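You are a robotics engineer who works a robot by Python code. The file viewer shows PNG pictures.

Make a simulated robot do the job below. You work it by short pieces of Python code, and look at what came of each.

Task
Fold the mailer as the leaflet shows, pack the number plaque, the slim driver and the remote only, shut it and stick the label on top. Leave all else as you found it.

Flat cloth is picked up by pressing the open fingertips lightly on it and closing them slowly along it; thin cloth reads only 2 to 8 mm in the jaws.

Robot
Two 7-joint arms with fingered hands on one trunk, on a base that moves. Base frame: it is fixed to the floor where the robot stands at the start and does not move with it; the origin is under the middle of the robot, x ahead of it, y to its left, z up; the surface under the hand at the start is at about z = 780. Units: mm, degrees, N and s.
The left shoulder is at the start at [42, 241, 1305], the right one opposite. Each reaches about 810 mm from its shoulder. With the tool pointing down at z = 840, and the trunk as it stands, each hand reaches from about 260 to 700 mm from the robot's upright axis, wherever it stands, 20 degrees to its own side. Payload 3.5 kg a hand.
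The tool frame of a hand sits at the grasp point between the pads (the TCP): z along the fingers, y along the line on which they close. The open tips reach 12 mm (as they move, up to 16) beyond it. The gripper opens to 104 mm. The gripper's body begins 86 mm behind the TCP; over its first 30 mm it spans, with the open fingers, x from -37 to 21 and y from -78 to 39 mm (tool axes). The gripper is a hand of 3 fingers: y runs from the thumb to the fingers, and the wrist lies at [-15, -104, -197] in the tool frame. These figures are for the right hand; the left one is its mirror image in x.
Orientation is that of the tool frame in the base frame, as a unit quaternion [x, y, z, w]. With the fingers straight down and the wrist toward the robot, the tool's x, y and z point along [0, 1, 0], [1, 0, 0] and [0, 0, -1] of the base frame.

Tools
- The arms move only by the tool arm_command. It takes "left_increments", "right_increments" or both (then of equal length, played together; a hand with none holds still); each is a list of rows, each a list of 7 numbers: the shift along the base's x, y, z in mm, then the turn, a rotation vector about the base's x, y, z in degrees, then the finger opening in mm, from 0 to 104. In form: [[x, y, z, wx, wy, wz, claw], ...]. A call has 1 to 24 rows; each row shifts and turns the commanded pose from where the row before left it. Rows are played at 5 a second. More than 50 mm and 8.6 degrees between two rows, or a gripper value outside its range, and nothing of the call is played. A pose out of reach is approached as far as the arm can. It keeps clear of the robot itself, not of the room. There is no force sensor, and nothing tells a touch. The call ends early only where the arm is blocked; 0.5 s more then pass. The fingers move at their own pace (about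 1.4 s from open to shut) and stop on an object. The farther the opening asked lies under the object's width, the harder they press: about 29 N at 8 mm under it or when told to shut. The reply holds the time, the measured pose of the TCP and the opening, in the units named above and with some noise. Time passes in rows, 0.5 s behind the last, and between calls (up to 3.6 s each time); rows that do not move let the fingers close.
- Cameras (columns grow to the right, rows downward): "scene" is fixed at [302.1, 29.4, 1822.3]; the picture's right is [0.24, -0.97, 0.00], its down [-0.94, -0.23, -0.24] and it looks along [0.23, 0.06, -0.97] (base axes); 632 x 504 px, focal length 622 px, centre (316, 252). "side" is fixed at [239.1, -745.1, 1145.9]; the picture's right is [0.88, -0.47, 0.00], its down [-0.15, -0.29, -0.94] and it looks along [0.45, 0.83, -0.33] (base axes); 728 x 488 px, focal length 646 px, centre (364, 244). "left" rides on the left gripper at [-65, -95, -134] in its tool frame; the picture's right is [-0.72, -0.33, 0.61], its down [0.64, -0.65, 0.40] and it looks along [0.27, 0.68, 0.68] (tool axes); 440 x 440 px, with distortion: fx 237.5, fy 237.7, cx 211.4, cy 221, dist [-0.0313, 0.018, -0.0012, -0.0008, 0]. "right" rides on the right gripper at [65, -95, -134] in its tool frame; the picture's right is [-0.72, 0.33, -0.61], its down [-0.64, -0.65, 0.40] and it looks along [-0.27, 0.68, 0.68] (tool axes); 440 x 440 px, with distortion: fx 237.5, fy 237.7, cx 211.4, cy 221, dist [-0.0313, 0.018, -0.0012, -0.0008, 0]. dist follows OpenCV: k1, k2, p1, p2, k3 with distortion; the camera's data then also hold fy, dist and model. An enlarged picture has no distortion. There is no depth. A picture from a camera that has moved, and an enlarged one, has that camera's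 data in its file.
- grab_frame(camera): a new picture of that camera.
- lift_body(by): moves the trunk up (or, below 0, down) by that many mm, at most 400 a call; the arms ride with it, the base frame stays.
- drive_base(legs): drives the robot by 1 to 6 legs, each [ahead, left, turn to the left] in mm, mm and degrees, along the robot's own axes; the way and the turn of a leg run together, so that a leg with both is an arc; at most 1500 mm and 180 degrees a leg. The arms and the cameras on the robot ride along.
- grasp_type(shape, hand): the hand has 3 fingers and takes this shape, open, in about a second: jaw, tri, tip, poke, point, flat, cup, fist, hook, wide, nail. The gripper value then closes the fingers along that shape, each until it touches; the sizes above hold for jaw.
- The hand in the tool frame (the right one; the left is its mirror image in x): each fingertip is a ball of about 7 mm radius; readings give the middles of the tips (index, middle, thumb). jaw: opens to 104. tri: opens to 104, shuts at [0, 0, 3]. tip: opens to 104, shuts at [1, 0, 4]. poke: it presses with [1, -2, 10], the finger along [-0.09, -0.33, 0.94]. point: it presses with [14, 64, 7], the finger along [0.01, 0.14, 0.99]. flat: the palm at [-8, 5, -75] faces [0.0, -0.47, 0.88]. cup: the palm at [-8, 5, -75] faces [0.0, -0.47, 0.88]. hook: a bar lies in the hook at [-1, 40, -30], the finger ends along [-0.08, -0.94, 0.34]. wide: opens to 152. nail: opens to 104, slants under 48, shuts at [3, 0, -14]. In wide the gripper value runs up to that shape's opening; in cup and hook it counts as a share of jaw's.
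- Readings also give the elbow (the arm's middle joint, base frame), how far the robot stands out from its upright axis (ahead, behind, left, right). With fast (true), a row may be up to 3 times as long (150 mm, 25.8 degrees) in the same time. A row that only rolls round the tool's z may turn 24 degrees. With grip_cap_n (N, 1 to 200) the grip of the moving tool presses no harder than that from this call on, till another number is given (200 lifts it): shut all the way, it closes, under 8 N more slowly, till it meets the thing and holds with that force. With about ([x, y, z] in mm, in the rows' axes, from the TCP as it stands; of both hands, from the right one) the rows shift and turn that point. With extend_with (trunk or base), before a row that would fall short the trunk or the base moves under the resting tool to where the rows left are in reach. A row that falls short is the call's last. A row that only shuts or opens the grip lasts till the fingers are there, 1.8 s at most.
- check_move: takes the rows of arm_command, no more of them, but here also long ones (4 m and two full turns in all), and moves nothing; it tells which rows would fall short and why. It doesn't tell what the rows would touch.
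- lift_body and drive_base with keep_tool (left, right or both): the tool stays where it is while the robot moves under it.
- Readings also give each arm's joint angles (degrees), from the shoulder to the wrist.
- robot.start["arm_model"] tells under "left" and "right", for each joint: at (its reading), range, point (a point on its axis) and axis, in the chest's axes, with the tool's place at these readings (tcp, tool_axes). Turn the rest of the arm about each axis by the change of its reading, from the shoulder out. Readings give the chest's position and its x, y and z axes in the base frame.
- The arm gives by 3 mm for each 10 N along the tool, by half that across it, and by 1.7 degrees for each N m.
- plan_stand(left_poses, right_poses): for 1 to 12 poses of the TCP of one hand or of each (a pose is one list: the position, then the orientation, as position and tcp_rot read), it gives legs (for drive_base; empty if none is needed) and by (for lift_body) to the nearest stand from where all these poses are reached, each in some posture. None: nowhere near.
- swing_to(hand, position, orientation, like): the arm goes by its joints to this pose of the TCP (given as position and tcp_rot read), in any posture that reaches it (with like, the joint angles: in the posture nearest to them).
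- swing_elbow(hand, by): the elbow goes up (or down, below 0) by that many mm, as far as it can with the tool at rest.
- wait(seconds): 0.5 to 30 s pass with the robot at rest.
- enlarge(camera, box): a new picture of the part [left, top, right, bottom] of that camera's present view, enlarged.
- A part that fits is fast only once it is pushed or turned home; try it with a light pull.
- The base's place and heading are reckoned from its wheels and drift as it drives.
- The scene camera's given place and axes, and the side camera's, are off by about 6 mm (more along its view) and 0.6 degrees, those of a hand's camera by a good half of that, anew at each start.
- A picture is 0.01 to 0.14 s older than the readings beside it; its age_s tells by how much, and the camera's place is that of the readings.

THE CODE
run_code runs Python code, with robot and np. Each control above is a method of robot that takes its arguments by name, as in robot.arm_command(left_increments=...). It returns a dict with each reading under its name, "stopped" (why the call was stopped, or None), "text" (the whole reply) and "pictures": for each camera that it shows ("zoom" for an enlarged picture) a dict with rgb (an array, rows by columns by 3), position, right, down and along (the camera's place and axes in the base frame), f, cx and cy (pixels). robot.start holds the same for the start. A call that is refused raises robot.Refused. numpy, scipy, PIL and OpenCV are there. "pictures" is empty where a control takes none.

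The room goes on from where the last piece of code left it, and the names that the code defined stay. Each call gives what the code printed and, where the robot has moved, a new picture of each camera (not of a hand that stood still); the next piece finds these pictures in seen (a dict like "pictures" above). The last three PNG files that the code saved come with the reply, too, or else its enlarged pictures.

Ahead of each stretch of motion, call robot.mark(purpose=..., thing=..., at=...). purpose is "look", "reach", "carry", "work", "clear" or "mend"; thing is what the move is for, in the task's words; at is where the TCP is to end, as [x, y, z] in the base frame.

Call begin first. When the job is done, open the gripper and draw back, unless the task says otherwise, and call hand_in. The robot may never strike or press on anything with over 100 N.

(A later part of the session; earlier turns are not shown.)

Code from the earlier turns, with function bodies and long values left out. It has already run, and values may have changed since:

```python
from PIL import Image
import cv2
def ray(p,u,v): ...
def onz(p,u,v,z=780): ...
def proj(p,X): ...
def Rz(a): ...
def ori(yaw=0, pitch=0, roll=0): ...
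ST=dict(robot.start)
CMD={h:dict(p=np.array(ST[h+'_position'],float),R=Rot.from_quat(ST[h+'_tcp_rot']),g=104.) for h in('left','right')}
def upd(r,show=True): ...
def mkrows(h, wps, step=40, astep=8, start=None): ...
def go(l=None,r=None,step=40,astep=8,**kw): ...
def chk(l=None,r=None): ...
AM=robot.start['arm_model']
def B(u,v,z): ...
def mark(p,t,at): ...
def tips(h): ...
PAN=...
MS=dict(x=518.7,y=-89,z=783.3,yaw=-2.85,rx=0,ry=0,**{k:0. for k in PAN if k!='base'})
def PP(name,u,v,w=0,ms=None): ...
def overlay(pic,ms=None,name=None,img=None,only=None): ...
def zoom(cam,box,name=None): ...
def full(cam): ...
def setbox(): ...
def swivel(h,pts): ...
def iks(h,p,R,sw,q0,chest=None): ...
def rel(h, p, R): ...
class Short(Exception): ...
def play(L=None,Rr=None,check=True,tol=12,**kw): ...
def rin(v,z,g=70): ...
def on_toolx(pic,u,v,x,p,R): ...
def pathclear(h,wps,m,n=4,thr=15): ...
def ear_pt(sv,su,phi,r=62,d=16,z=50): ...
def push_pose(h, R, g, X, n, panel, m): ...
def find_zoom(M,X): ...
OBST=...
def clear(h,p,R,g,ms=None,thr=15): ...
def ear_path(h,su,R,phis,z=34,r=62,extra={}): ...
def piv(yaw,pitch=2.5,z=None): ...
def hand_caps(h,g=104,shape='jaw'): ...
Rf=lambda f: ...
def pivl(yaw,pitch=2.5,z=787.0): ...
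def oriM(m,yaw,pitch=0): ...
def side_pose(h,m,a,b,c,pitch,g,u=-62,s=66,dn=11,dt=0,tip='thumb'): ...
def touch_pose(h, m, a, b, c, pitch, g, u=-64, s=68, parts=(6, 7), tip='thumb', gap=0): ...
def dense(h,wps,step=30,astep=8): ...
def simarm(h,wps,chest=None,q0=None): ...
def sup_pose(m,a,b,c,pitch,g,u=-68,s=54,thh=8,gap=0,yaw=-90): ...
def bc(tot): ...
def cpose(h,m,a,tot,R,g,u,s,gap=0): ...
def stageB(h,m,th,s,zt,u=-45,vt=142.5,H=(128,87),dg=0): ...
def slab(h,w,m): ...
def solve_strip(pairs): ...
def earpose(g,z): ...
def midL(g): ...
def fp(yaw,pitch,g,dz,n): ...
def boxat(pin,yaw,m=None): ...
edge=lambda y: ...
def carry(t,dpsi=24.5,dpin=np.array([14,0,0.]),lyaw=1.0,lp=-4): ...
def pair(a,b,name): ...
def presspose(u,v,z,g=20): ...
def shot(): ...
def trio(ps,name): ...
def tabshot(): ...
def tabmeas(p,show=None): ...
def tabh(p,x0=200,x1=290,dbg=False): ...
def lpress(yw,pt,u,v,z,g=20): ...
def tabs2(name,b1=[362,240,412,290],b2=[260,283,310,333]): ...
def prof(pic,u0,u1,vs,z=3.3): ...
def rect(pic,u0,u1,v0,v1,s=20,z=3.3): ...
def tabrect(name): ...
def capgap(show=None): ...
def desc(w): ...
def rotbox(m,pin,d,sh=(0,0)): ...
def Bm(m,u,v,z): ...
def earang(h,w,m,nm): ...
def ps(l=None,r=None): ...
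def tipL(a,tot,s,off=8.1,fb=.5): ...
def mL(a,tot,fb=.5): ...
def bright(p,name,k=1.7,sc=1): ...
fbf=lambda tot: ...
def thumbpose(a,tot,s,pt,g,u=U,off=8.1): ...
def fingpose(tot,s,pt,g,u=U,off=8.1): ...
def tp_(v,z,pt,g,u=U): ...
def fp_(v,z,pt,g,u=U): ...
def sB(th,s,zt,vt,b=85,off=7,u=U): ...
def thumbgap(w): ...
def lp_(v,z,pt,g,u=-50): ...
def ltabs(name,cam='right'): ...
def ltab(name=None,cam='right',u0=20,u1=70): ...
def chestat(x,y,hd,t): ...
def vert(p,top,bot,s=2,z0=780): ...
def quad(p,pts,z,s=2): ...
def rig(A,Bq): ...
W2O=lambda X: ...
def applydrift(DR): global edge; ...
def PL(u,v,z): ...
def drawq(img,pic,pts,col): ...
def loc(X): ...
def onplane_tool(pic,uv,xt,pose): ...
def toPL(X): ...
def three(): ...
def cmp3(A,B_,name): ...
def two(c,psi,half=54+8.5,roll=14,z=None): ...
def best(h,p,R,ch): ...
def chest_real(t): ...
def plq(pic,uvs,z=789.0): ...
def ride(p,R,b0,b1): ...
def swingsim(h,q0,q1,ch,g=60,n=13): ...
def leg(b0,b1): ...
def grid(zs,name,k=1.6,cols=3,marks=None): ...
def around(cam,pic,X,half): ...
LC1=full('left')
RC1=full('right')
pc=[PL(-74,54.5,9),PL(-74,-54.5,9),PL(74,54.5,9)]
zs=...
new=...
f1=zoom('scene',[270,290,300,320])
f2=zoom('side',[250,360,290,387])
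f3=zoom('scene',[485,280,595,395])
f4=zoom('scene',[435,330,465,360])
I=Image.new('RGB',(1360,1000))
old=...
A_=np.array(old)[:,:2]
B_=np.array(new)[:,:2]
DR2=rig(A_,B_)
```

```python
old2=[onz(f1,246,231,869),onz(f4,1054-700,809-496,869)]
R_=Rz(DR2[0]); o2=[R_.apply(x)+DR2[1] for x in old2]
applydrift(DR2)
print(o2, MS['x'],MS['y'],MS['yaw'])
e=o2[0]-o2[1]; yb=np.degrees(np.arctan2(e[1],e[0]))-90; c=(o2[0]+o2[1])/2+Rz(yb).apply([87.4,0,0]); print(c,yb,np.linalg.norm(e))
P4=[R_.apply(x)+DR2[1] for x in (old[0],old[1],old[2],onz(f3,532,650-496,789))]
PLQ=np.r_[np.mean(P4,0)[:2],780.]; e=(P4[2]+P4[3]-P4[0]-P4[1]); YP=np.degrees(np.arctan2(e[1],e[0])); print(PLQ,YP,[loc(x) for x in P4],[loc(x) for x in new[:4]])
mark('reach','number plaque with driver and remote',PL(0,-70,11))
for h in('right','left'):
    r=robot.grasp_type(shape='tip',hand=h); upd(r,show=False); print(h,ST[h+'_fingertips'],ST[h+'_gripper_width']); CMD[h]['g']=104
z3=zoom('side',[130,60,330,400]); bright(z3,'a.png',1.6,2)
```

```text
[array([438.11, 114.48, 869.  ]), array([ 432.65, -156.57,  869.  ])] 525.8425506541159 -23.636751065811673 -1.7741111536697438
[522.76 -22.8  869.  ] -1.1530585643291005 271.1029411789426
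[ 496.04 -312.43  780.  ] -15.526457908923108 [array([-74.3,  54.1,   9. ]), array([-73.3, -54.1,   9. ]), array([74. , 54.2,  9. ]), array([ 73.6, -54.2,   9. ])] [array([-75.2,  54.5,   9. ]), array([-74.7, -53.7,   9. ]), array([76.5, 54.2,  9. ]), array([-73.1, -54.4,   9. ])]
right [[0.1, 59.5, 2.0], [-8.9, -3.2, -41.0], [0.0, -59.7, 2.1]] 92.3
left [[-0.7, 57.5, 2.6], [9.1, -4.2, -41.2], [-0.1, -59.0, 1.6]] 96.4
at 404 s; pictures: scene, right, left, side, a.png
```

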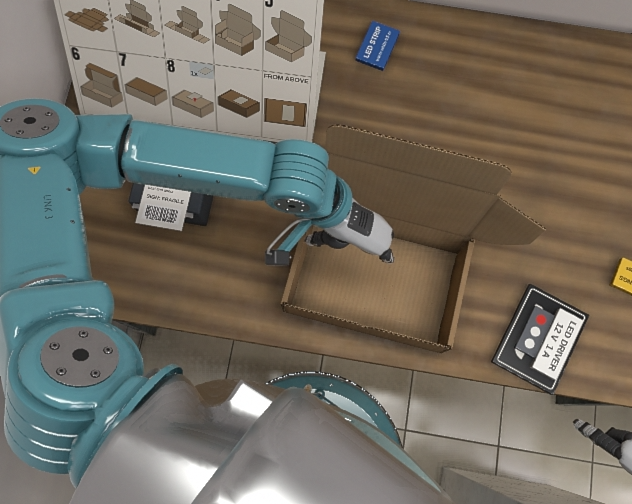

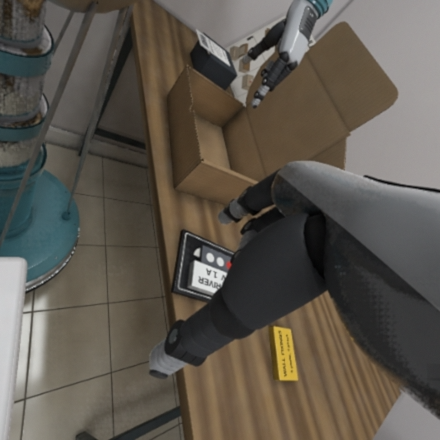

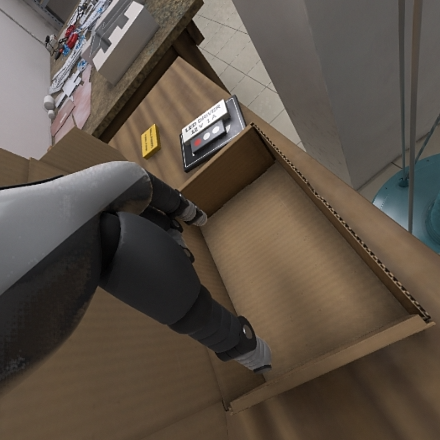

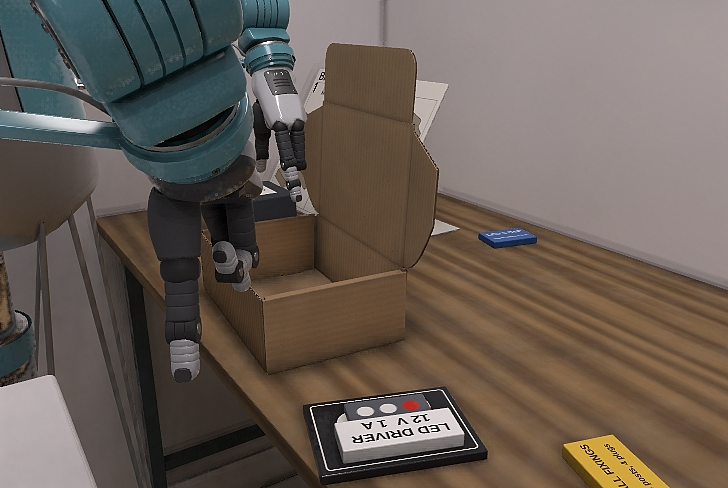

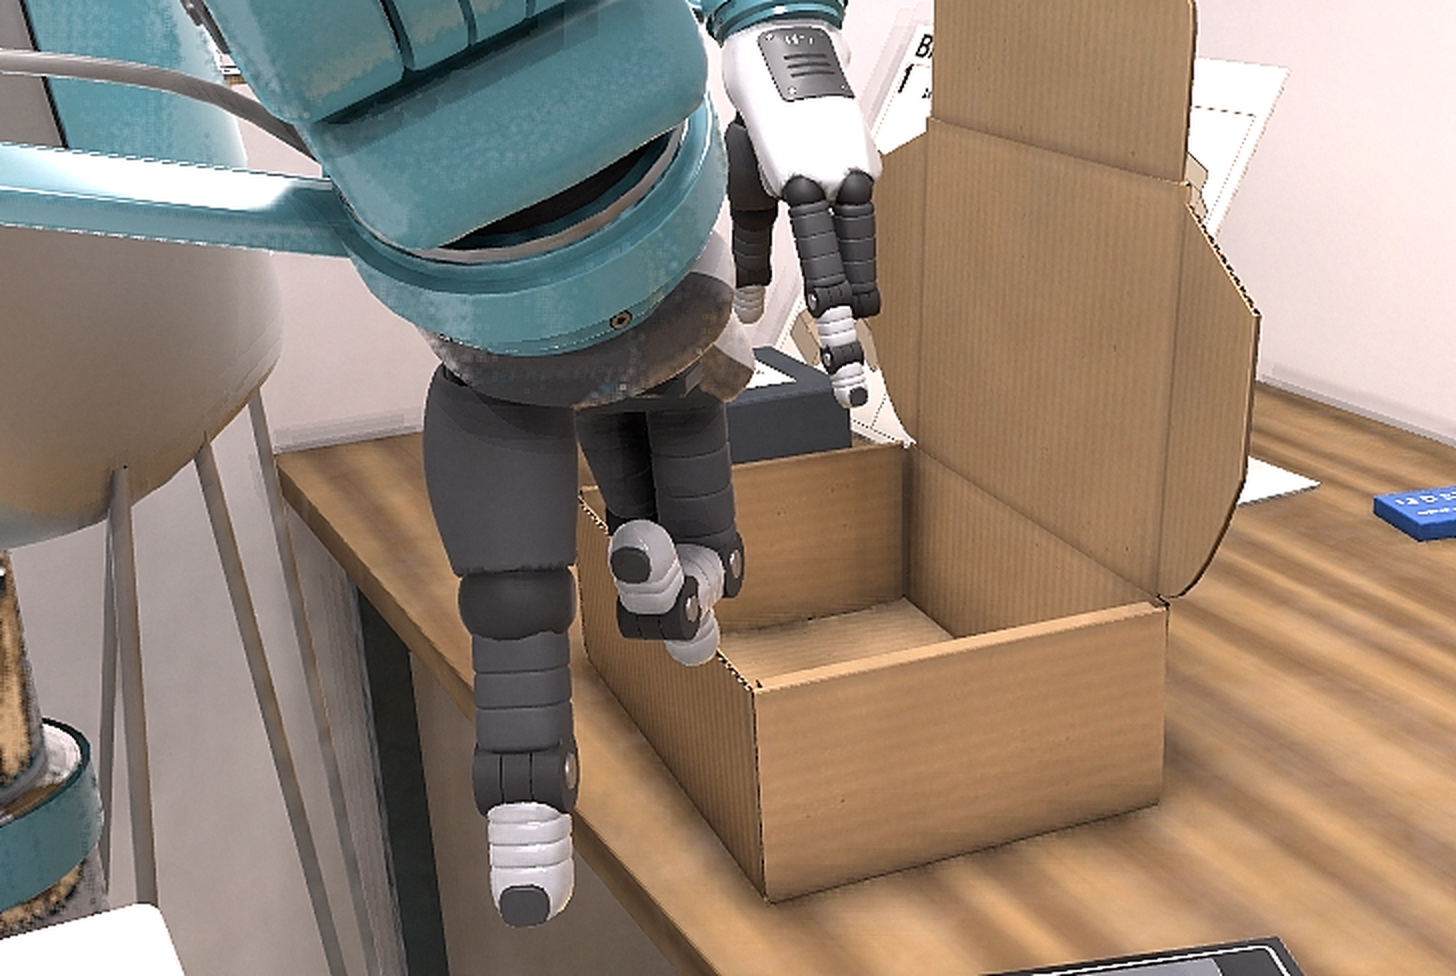

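```python
MS.update(x=523.2,y=-22.9,yaw=-1.3); setbox()
OBST['plaque']=((PLQ[0],PLQ[1],790.),(75,55,12),YP)
RO=15.5; G2=70
def TW2(c,psi,half): return two(c,psi,half=half,roll=RO)
Tpre=TW2((*PLQ[:2],890),YP,82)
q0=np.array(ST['right_joint angles'])
for sw in (70,90,110):
    q1,e=iks('right',*Tpre['right'],sw,AM['right']['at'])
    print(sw,np.round(q1).astype(int),swingsim('right',q0,q1,None,g=104))
wl=[((505,-120,935),ori(-45,3,-8),G2),(Tpre['left'][0]+[0,0,15],Tpre['left'][1],G2),(*TW2((*PLQ[:2],792.5),YP,69)['left'],G2)]
pathclear('left',wl,MS,thr=25)
x=chk(l=wl)
simarm('left',wl)
```

```text
70 [  8  53 -29 109  38 -45  40] (275, array([ 330., -482.,  890.]), array([ 474., -369.,  966.]), [])
90 [ 29  65 -60 109  32 -35  61] (282, array([ 330., -482.,  890.]), array([ 474., -369.,  966.]), [])
110 [  67   67 -108  109   18  -28   91] (303, array([ 329., -476.,  886.]), array([ 474., -369.,  967.]), [([332, -410, 967], 'CABINET/t3 45 '), ([330, -442, 965], 'CABINET/t3 36 '), ([329, -463, 960], 'CABINET/t3 26 '), ([329, -474, 950], 'CABINET/t3 21 '), ([334, -476, 937], 'CABINET/t3 24 '), ([344, -471, 924], 'CABINET/t3 35 ')])
   [  -0. -211.  125.] flapR/m1+17 flapR/m2+18
   [  -1. -214.   97.] flapR/m1+23 flapR/m2+24
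   [  -3. -220.   41.] TABLETOP/m3 27 PLAQUE/i3 12 
   [  -4. -223.   12.] TABLETOP/m3 -1 PLAQUE/i3 -0 table/m3 -1
every row is in reach
left fingertips at the last pose, as now bent (base frame): [[569.0, -263.0, 791.0], [517.0, -225.0, 837.0], [457.0, -230.0, 792.0]]
left [ 505. -120.  935.] res 0.2 [ 37  26 -70 118  15 -71  55] elbow [ 458.04  267.92 1085.85] cab 376
left [ 517.99 -233.43  905.  ] res 0.0 [ 34  -1 -67  90  -3 -77  78] elbow [ 411.18  136.48 1059.87] cab 260
left [ 514.51 -245.95  792.5 ] res 0.0 [ 30  -7 -71  63 -11 -56  86] elbow [ 383.99  111.94 1054.59] cab 214
at 406 s; pictures: scene, side
```

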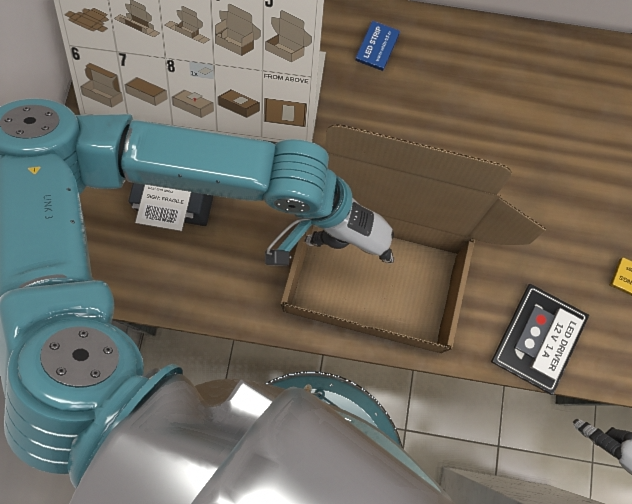

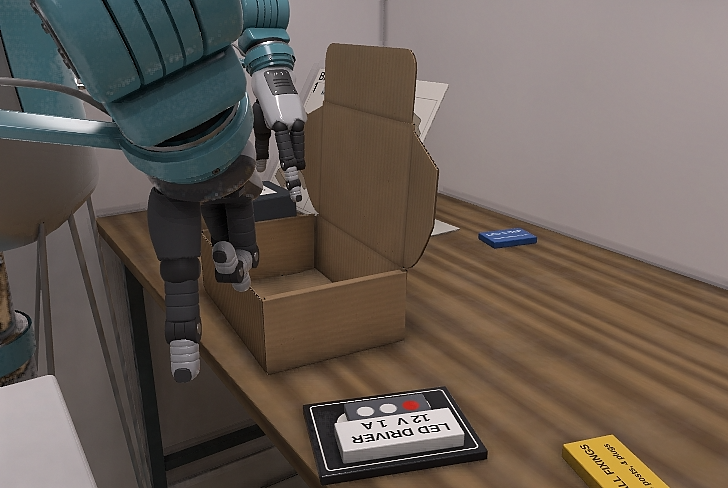

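```python
pT,RT=Tpre['right']
mark('reach','number plaque with driver and remote',PL(0,-69,12.5))
r=robot.swing_to(hand='right',position=[*map(float,pT)],orientation=[*map(float,RT.as_quat())],like=[8,53,-29,109,38,-45,40])
CMD['right']['p']=pT.copy(); CMD['right']['R']=RT; upd(r); print([x for x in r['text'].split('\n') if x.split(':')[0] not in r])
Th=TW2((*PLQ[:2],808),YP,71)
wl=[((497,-120,935),ori(-45,3,-8),G2),(Tpre['left'][0]+[-12,0,12],Tpre['left'][1],G2),(*Th['left'],G2,4)]
nl=len(mkrows('left',wl))
wr=[(*Th['right'],G2,nl)]
go(l=wl,r=wr)
for h in('left','right'): print(h,[loc(t) for t in tips(h)],ST[h+'_fingertips'])
```

```text
left t 408.3 [526.7  28.2 949.4] err [ 0.1 -0.2 -0.1] rot [0. 0. 0.] g 100.9 q [ 54  54 -76 122  63 -57  -4]
right t 408.3 [ 473.8 -391.   890.3] err [-0.29  0.44  0.3 ] rot [ 0.11  0.14 -0.04] g 97.4 q [  8  54 -29 109  38 -45  40]
[]
left t 411.9 [ 512.6 -244.8  809.5] err [-2.45 -0.78  1.5 ] rot [ 0.05 -0.16 -0.04] g 69.1 q [ 37  -4 -80  68  -4 -60  92]
right t 411.9 [ 476.7 -380.9  807.5] err [-0.33 -0.06 -0.5 ] rot [0.16 0.04 0.04] g 70.6 q [  8  44 -34  94  34 -35  35]
left [array([39.9, 69.1, 25.8]), array([-6.3, 90.4, 72. ]), array([-45.5,  69. ,  26.4])] [[0.6, 42.0, 3.8], [8.8, -4.1, -46.5], [0.2, -43.4, 3.1]]
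right [array([ 42.3, -70.1,  23.1]), array([ -3.6, -92.2,  69.8]), array([-43.2, -70.7,  24.7])] [[-0.2, 42.6, 4.5], [-8.9, -3.4, -46.4], [-0.3, -42.9, 2.9]]
at 412 s; pictures: scene, right, left, side
```

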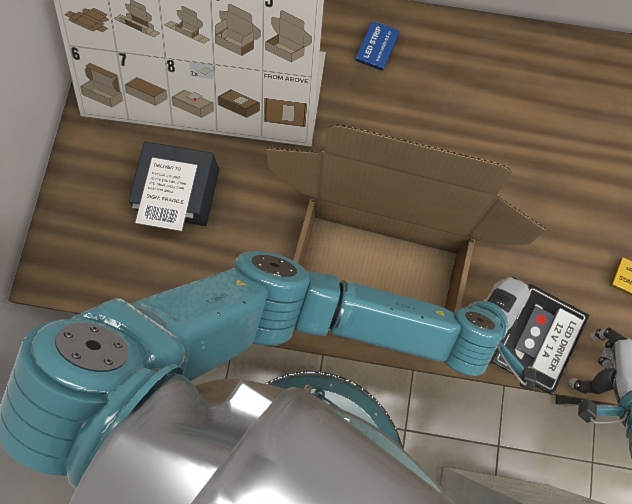

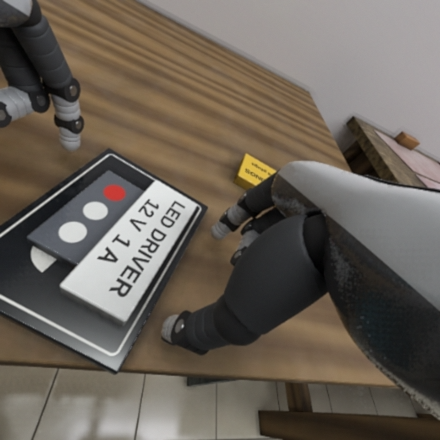

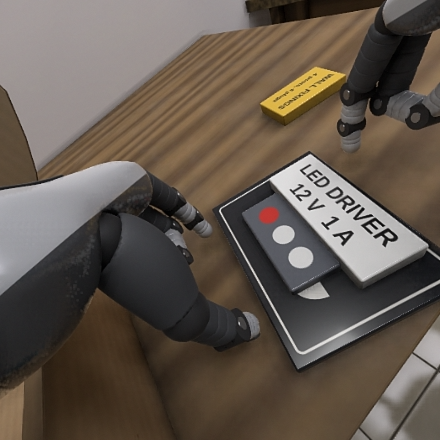

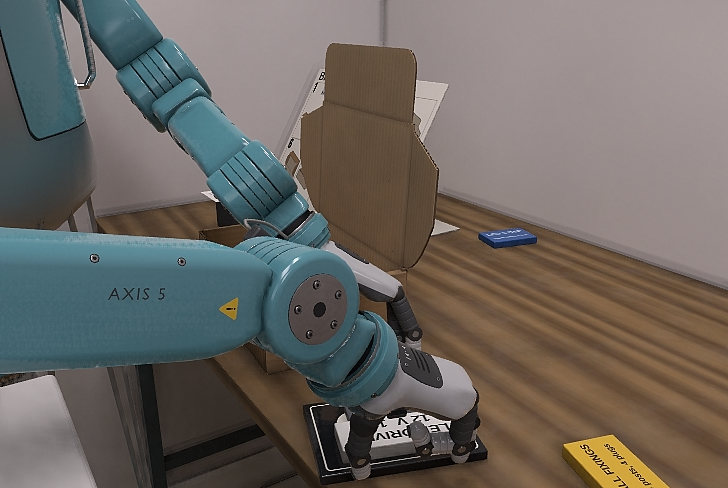

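```python
RC=full('right'); LC=full('left')
print([loc(onz(RC,*uv,789)) for uv in ((116,372),(208,206),(109,149))],[loc(onz(LC,*uv,789)) for uv in ((297,369),(212,205),(310,152))])
PIT={'left':0.4,'right':1.0}; DZ={'left':-1.0,'right':0.5}; DU={'left':2.2,'right':0}
def HH(c,psi,half,g=G2,n=1):
    out={}
    for h,s in(('left',1),('right',-1)):
        out[h]=(np.array(c,float)+Rz(psi).apply([DU[h],s*half,DZ[h]]),ori(psi,PIT[h],-s*RO),g,n)
    return out
def go2(ws,**kw): return go(l=[w['left'] for w in ws],r=[w['right'] for w in ws],**kw)
def rep():
    for h in('left','right'): print(h,[loc(t) for t in (tips(h)[0],tips(h)[2])],[ST[h+'_fingertips'][i] for i in (0,2)])
go2([HH((*PLQ[:2],792.6),YP,67,n=2),HH((*PLQ[:2],792.4),YP,62,n=2)])
rep()
```

```text
[array([-75.4, -52.4,   9. ]), array([ 73.9, -52.6,   9. ]), array([71.6, 54.4,  9. ])] [array([-73.8,  55.8,   9. ]), array([81.3, 54.5,  9. ]), array([ 74.2, -53.4,   9. ])]
left t 413.0 [ 515.4 -251.8  792.3] err [0.64 1.48 0.9 ] rot [ 0.15  0.21 -0.15] g 69.1 q [ 38  -7 -83  60  -3 -56  96]
right t 413.0 [ 478.  -372.9  793.2] err [-1.44 -0.73  0.3 ] rot [-0.01  0.21  0.19] g 70.7 q [  7  42 -34  92  31 -33  35]
left [array([44.4, 63.1,  8.6]), array([-41. ,  63. ,   9.2])] [[0.6, 42.0, 3.8], [0.2, -43.4, 3.1]]
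right [array([ 41.5, -62.1,   9.4]), array([-45.1, -63.4,   9.5])] [[-0.2, 42.6, 4.5], [-1.2, -43.9, 2.9]]
at 413 s; pictures: scene, right, left, side
```

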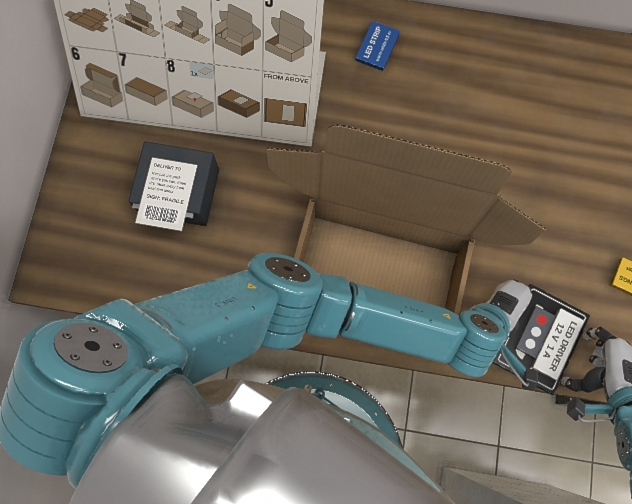

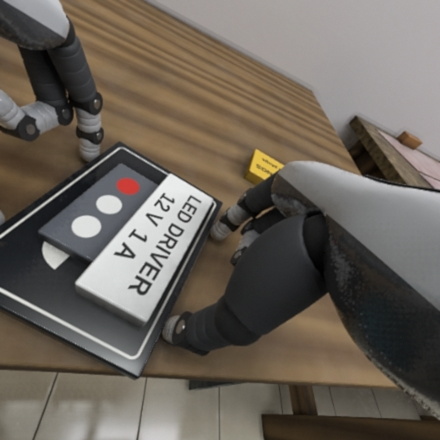

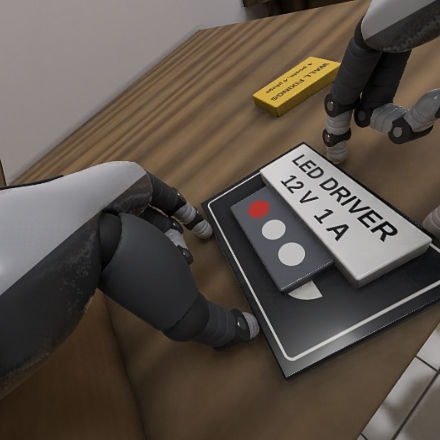

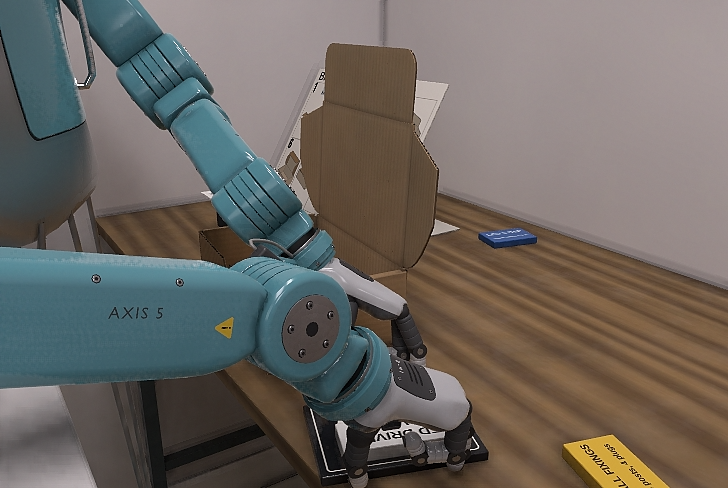

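```python
DZ['right']=-0.2; DZ['left']=-1.2
mark('carry','number plaque with driver and remote',B(0,-58,12))
go2([HH((*PLQ[:2],792.4),YP,57.5,n=3)])
rep()
za=zoom('right',[140,290,220,370]); zb=zoom('right',[185,180,265,260]); zc=zoom('left',[200,285,280,365]); zd=zoom('left',[160,175,240,255]); ze=zoom('right',[55,105,135,185]); zf=zoom('left',[295,100,375,180])
grid([za,zb,ze,zc,zd,zf],'a.png',k=1.8)
```

```text
left t 414.1 [ 514.3 -254.5  793.2] err [0.75 3.12 2.  ] rot [0.31 0.06 0.12] g 72.1 q [ 38  -7 -83  59  -4 -56  96]
right t 414.1 [ 479.2 -370.9  792.5] err [-1.45 -3.06  0.3 ] rot [-0.23  0.33  0.2 ] g 69.0 q [  7  41 -34  92  30 -34  35]
left [array([44.5, 60.5,  8.6]), array([-41.4,  61.4,   9.5])] [[0.9, 42.4, 4.7], [1.8, -43.5, 3.2]]
right [array([ 41.7, -61.1,   8.3]), array([-43.7, -62.4,   8.4])] [[-1.4, 42.2, 4.5], [-2.5, -43.2, 3.0]]
at 414 s; pictures: scene, left, side, a.png
```

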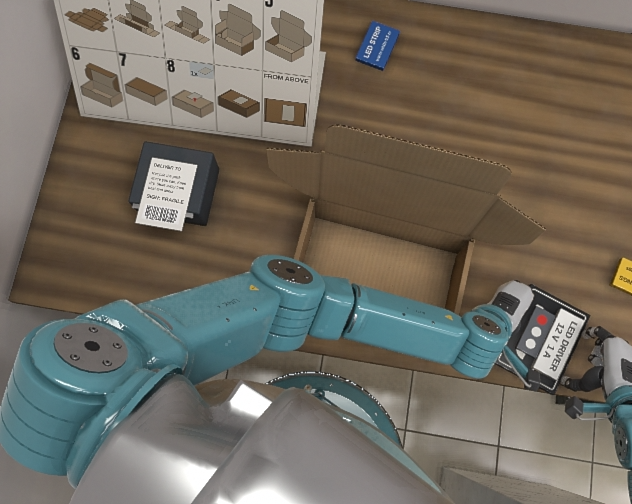

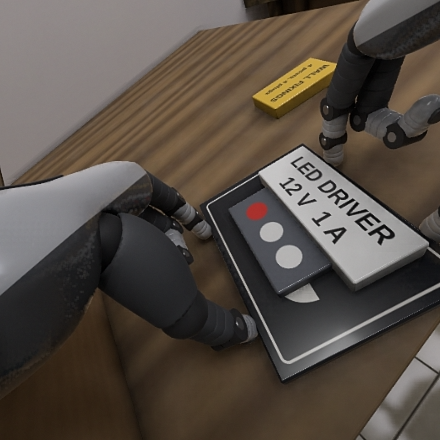

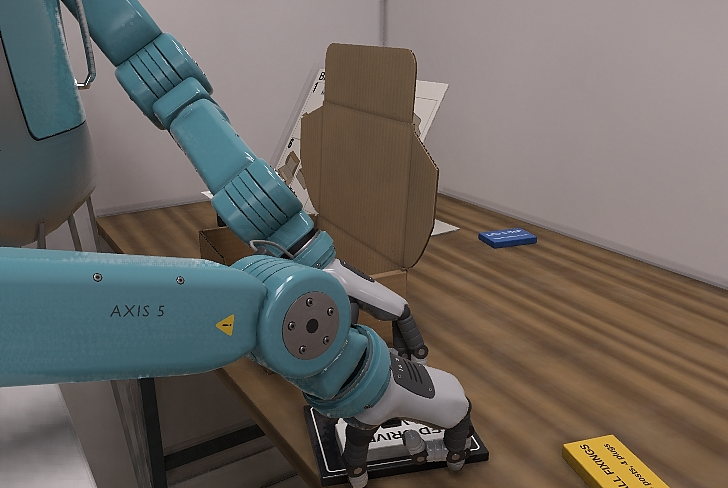

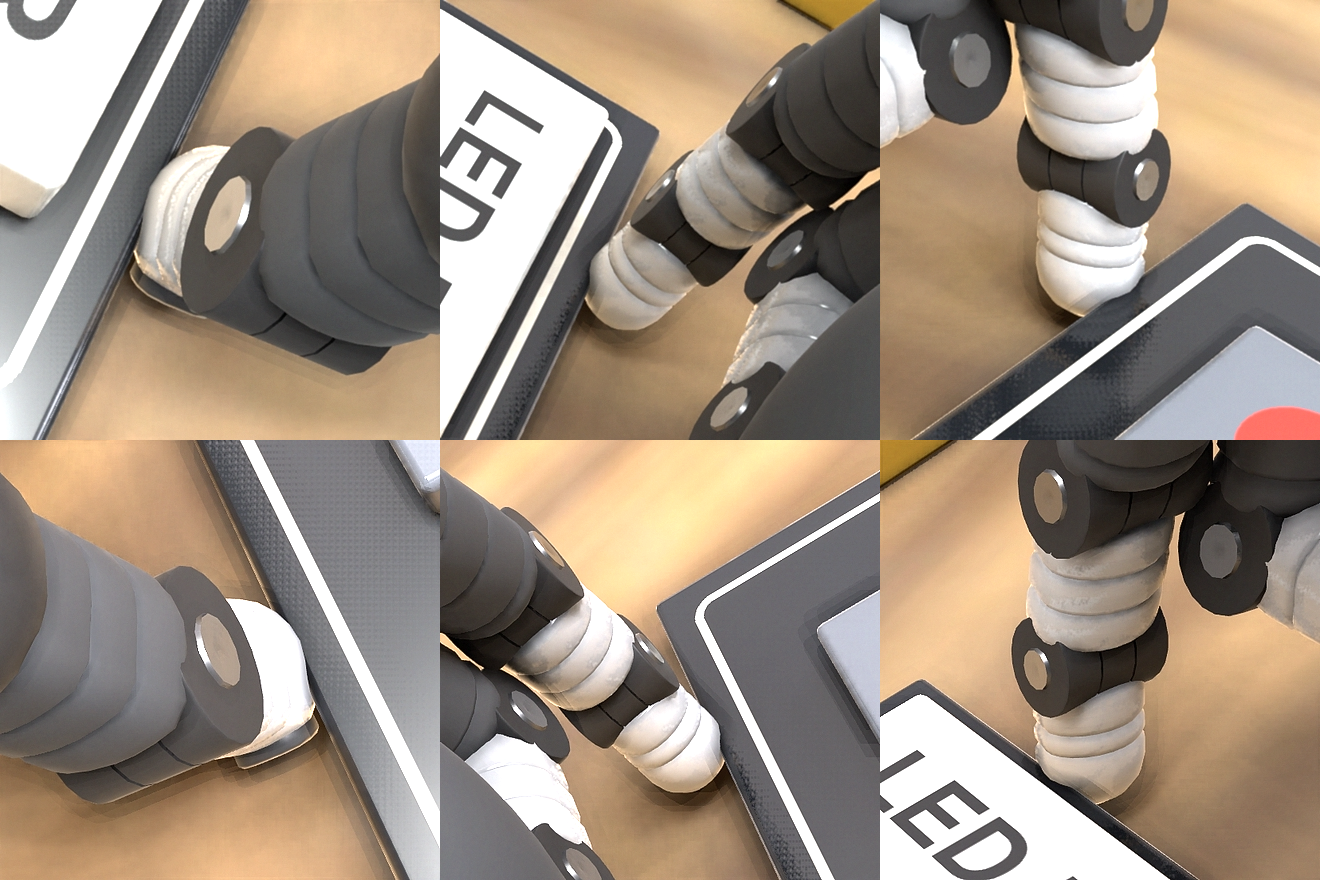

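```python
HALF=56.3
go2([HH((*PLQ[:2],792.4),YP,HALF,n=1),HH((*PLQ[:2],803),YP,HALF,n=4)])
rep()
za2=zoom('right',[140,290,220,370]); zb2=zoom('right',[185,180,265,260]); zc2=zoom('left',[200,285,280,365]); zd2=zoom('left',[160,175,240,255]); ze2=zoom('right',[55,105,135,185]); zf2=zoom('left',[295,100,375,180])
grid([za2,zb2,ze2,zc2,zd2,zf2],'a.png',k=1.8)
z3=zoom('side',[290,380,500,488]); bright(z3,'b.png',1.6,1)
```

```text
left t 415.7 [ 514.2 -259.4  802.9] err [ 0.97 -0.62  1.1 ] rot [-0.19  0.1  -0.12] g 69.6 q [ 40  -7 -84  62  -2 -58  96]
right t 415.7 [ 481.3 -365.6  801.7] err [ 0.33  1.08 -1.1 ] rot [ 0.21 -0.05  0.08] g 62.7 q [  7  42 -34  94  29 -35  36]
left [array([44.5, 55.6, 18.9]), array([-37.5,  56. ,  19.4])] [[0.8, 41.2, 4.2], [0.9, -40.8, 3.1]]
right [array([ 38.3, -54.2,  18.3]), array([-38.8, -53.7,  18.4])] [[0.0, 38.2, 4.2], [0.6, -38.9, 2.9]]
at 416 s; pictures: scene, right, left, side, a.png, b.png
```

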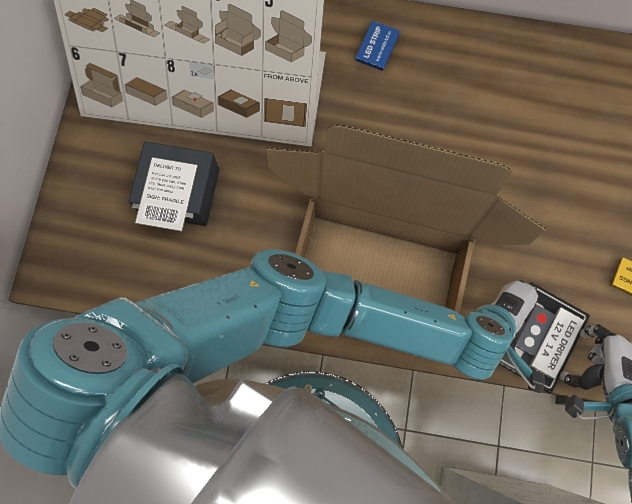

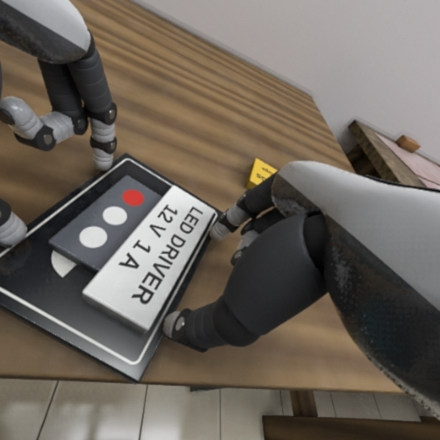

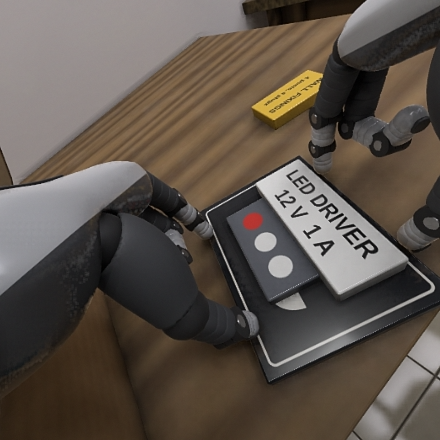

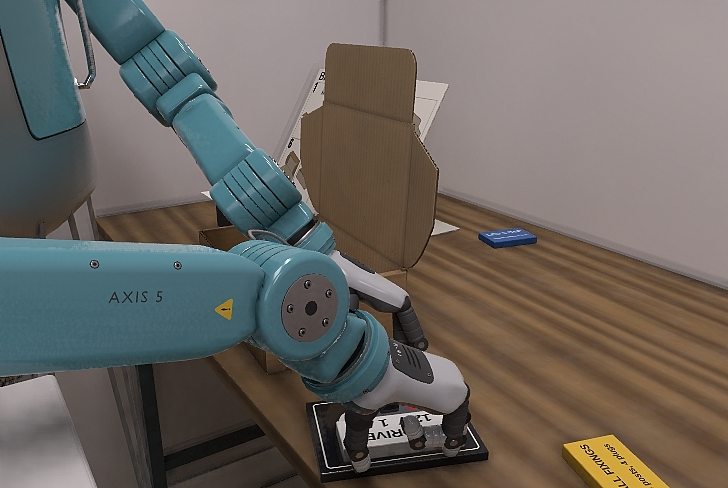

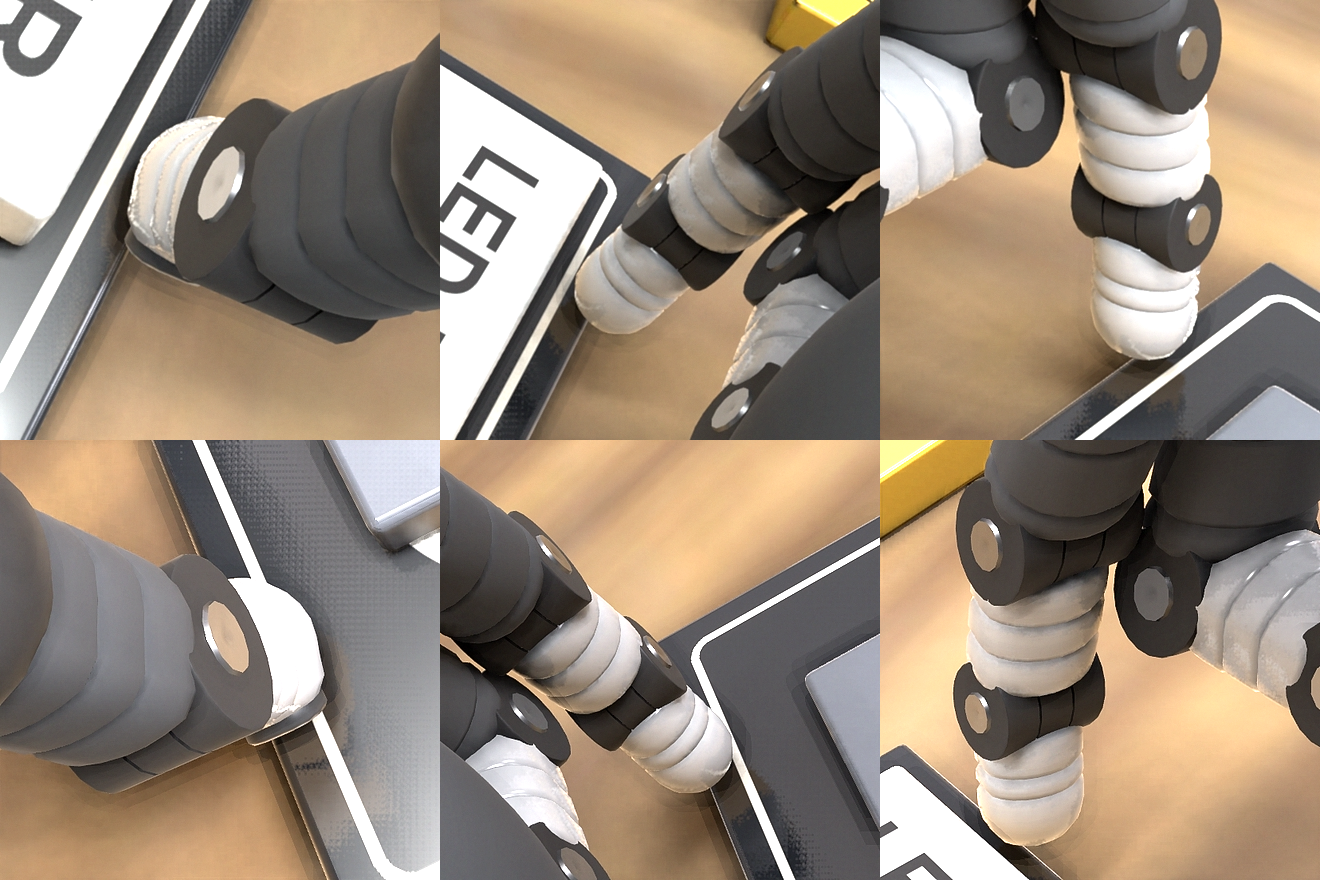

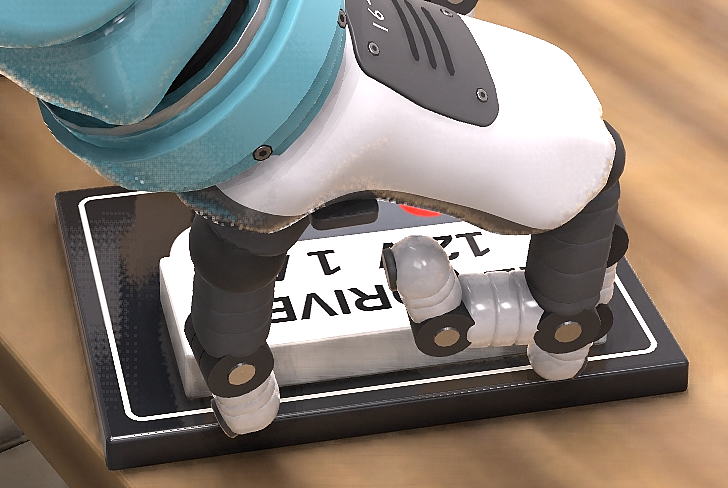

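```python
def tri2(a,ua,b,ub):
    o1,d1=ray(a,*ua); o2,d2=ray(b,*ub); d1=d1/np.linalg.norm(d1); d2=d2/np.linalg.norm(d2)
    t=np.linalg.lstsq(np.c_[d1,-d2],o2-o1,rcond=None)[0]; X1=o1+d1*t[0];X2=o2+d2*t[1]; return (X1+X2)/2,round(np.linalg.norm(X1-X2),1),t
X,g,t=tri2(ze,(210,268),zd,(237,303)); print('L index ball',loc(X),g,'r',53*t[0]/ze['f'],47*t[1]/zd['f'])
X,g,t=tri2(ze,(367,204),zd,(218,167)); print('far-left corner',loc(X),g)
X,g,t=tri2(zb,(197,283),zf,(212,312)); print('R index ball',loc(X),g,'r',48*t[0]/zb['f'],52*t[1]/zf['f'])
X,g,t=tri2(zb,(219,129),zf,(42,240)); print('far-right corner',loc(X),g)
z4=zoom('side',[455,435,500,470]); z5=zoom('side',[310,455,380,488])
I=Image.new('RGB',(728,976)); I.paste(Image.fromarray(np.clip(z4['rgb']*2.2,0,255).astype(np.uint8)),(0,0)); I.paste(Image.fromarray(np.clip(z5['rgb']*2.2,0,255).astype(np.uint8)),(0,488)); I.save('a.png')
```

```text
L index ball [44.4 61.3  9.1] 1.1 r 9.179697829736854 7.320737955338315
far-left corner [75.  55.   8.8] 0.1
R index ball [ 42.4 -61.7   7.8] 0.2 r 7.4675316396305895 9.058194774502518
far-right corner [ 74.8 -54.5   9. ] 0.3
at 416 s; pictures: a.png
```

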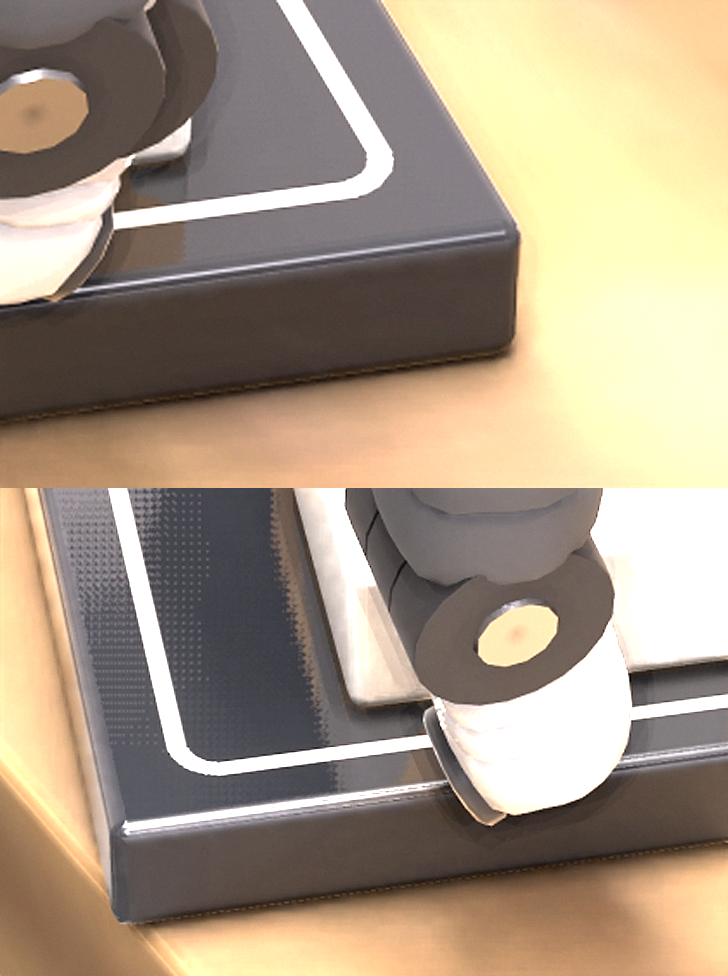

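```python
RC=full('right'); LC=full('left')
Cs=[onz(RC,137,381,789),onz(RC,125,153,789),onz(LC,268,383,789),onz(LC,298,156,789)]; print([loc(c) for c in Cs])
c=np.mean(Cs,0); print(loc(c)); PLQ=np.r_[c[:2],780.]
G2=104; PIT={'left':0.0,'right':0.0}; DZ={'left':-1.1,'right':0.3}; DU={'left':0,'right':0}
mark('mend','number plaque with driver and remote',PL(0,-58,9))
go2([HH((*PLQ[:2],803),YP,66,g=104,n=3),HH((*PLQ[:2],792),YP,67,g=104,n=3)],grip_cap_n=200)
rep()
```

```text
[array([-74.2, -48.5,   9. ]), array([77.3, 55.8,  9. ]), array([-71.5,  60.1,   9. ]), array([ 74.3, -52.2,   9. ])]
[1.5 3.8 9. ]
left t 417.4 [ 515.8 -245.3  792.9] err [-0.62 -0.69  2.  ] rot [-0.15 -0.45  0.  ] g 97.1 q [ 39  -5 -84  63  -3 -56  97]
right t 417.4 [ 480.8 -373.   791.9] err [ 0.25  0.72 -0.4 ] rot [ 0.02  0.09 -0.21] g 99.1 q [  9  41 -35  91  32 -34  34]
left [array([57.8, 65.2, 11.1]), array([-60.5,  65.7,  11.6])] [[-0.3, 58.2, 2.5], [-0.2, -60.1, 0.9]]
right [array([ 58.4, -65.6,  10. ]), array([-60.3, -65.6,  10.8])] [[0.3, 58.4, 2.0], [0.1, -60.3, 1.3]]
at 418 s; pictures: scene, right, left, side
```

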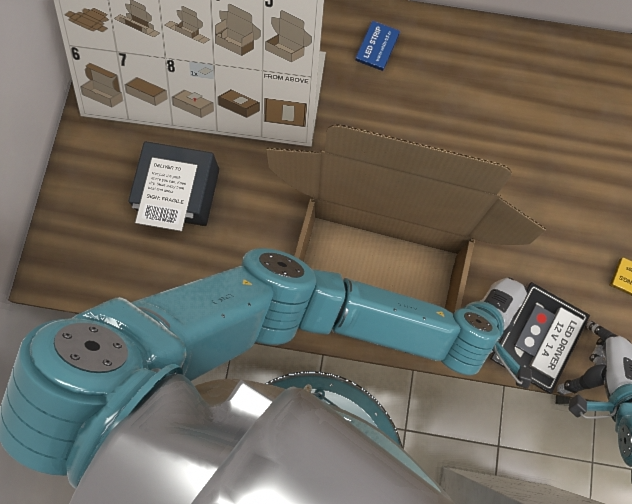

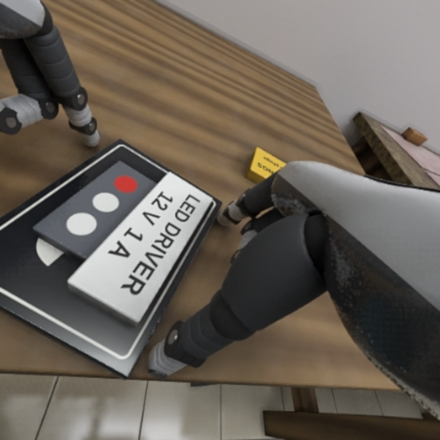

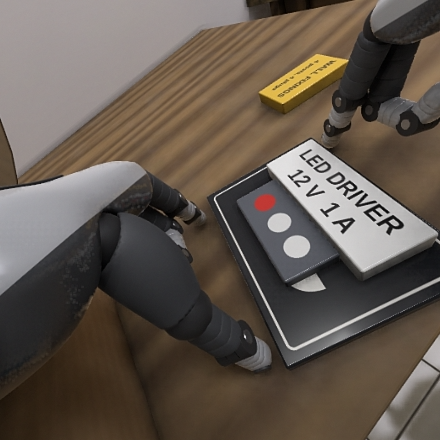

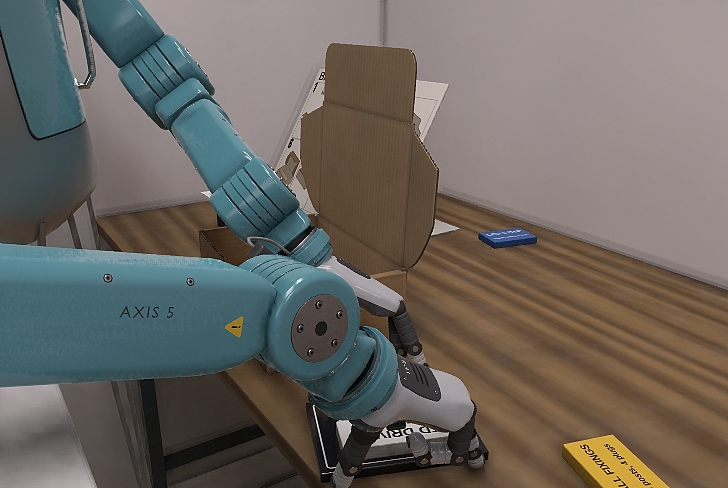

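```python
PIT={'left':0.4,'right':0.4}; DZ={'left':-1.8,'right':0.3}; DU={'left':1.2,'right':1}
go2([HH((*PLQ[:2],789),YP,63.5,g=104,n=2),HH((*PLQ[:2],786.8),YP,62.5,g=104,n=2)])
rep()
def six():
    return [zoom('right',[120,320,200,400]),zoom('right',[190,175,270,255]),zoom('right',[55,100,135,180]),zoom('left',[220,315,300,395]),zoom('left',[160,175,240,255]),zoom('left',[290,100,370,180])]
Z6=six(); grid(Z6,'a.png',k=1.8)
```

```text
left t 420.9 [ 515.7 -248.9  787.1] err [-0.67  0.37  2.1 ] rot [-0.19  0.08 -0.28] g 100.8 q [ 38  -6 -84  60  -4 -55  97]
right t 420.9 [ 483.1 -369.5  787.7] err [0.38 0.15 0.6 ] rot [-0.03 -0.11 -0.02] g 94.8 q [  8  40 -35  90  30 -33  34]
left [array([58.7, 61.5,  5.1]), array([-58.4,  63.3,   6.3])] [[-0.3, 58.2, 2.5], [0.5, -58.9, 0.3]]
right [array([ 58.2, -61.9,   5.5]), array([-60. , -62.5,   6.7])] [[-0.2, 56.9, 2.7], [-0.5, -61.3, 0.3]]
at 421 s; pictures: scene, right, left, side, a.png
```

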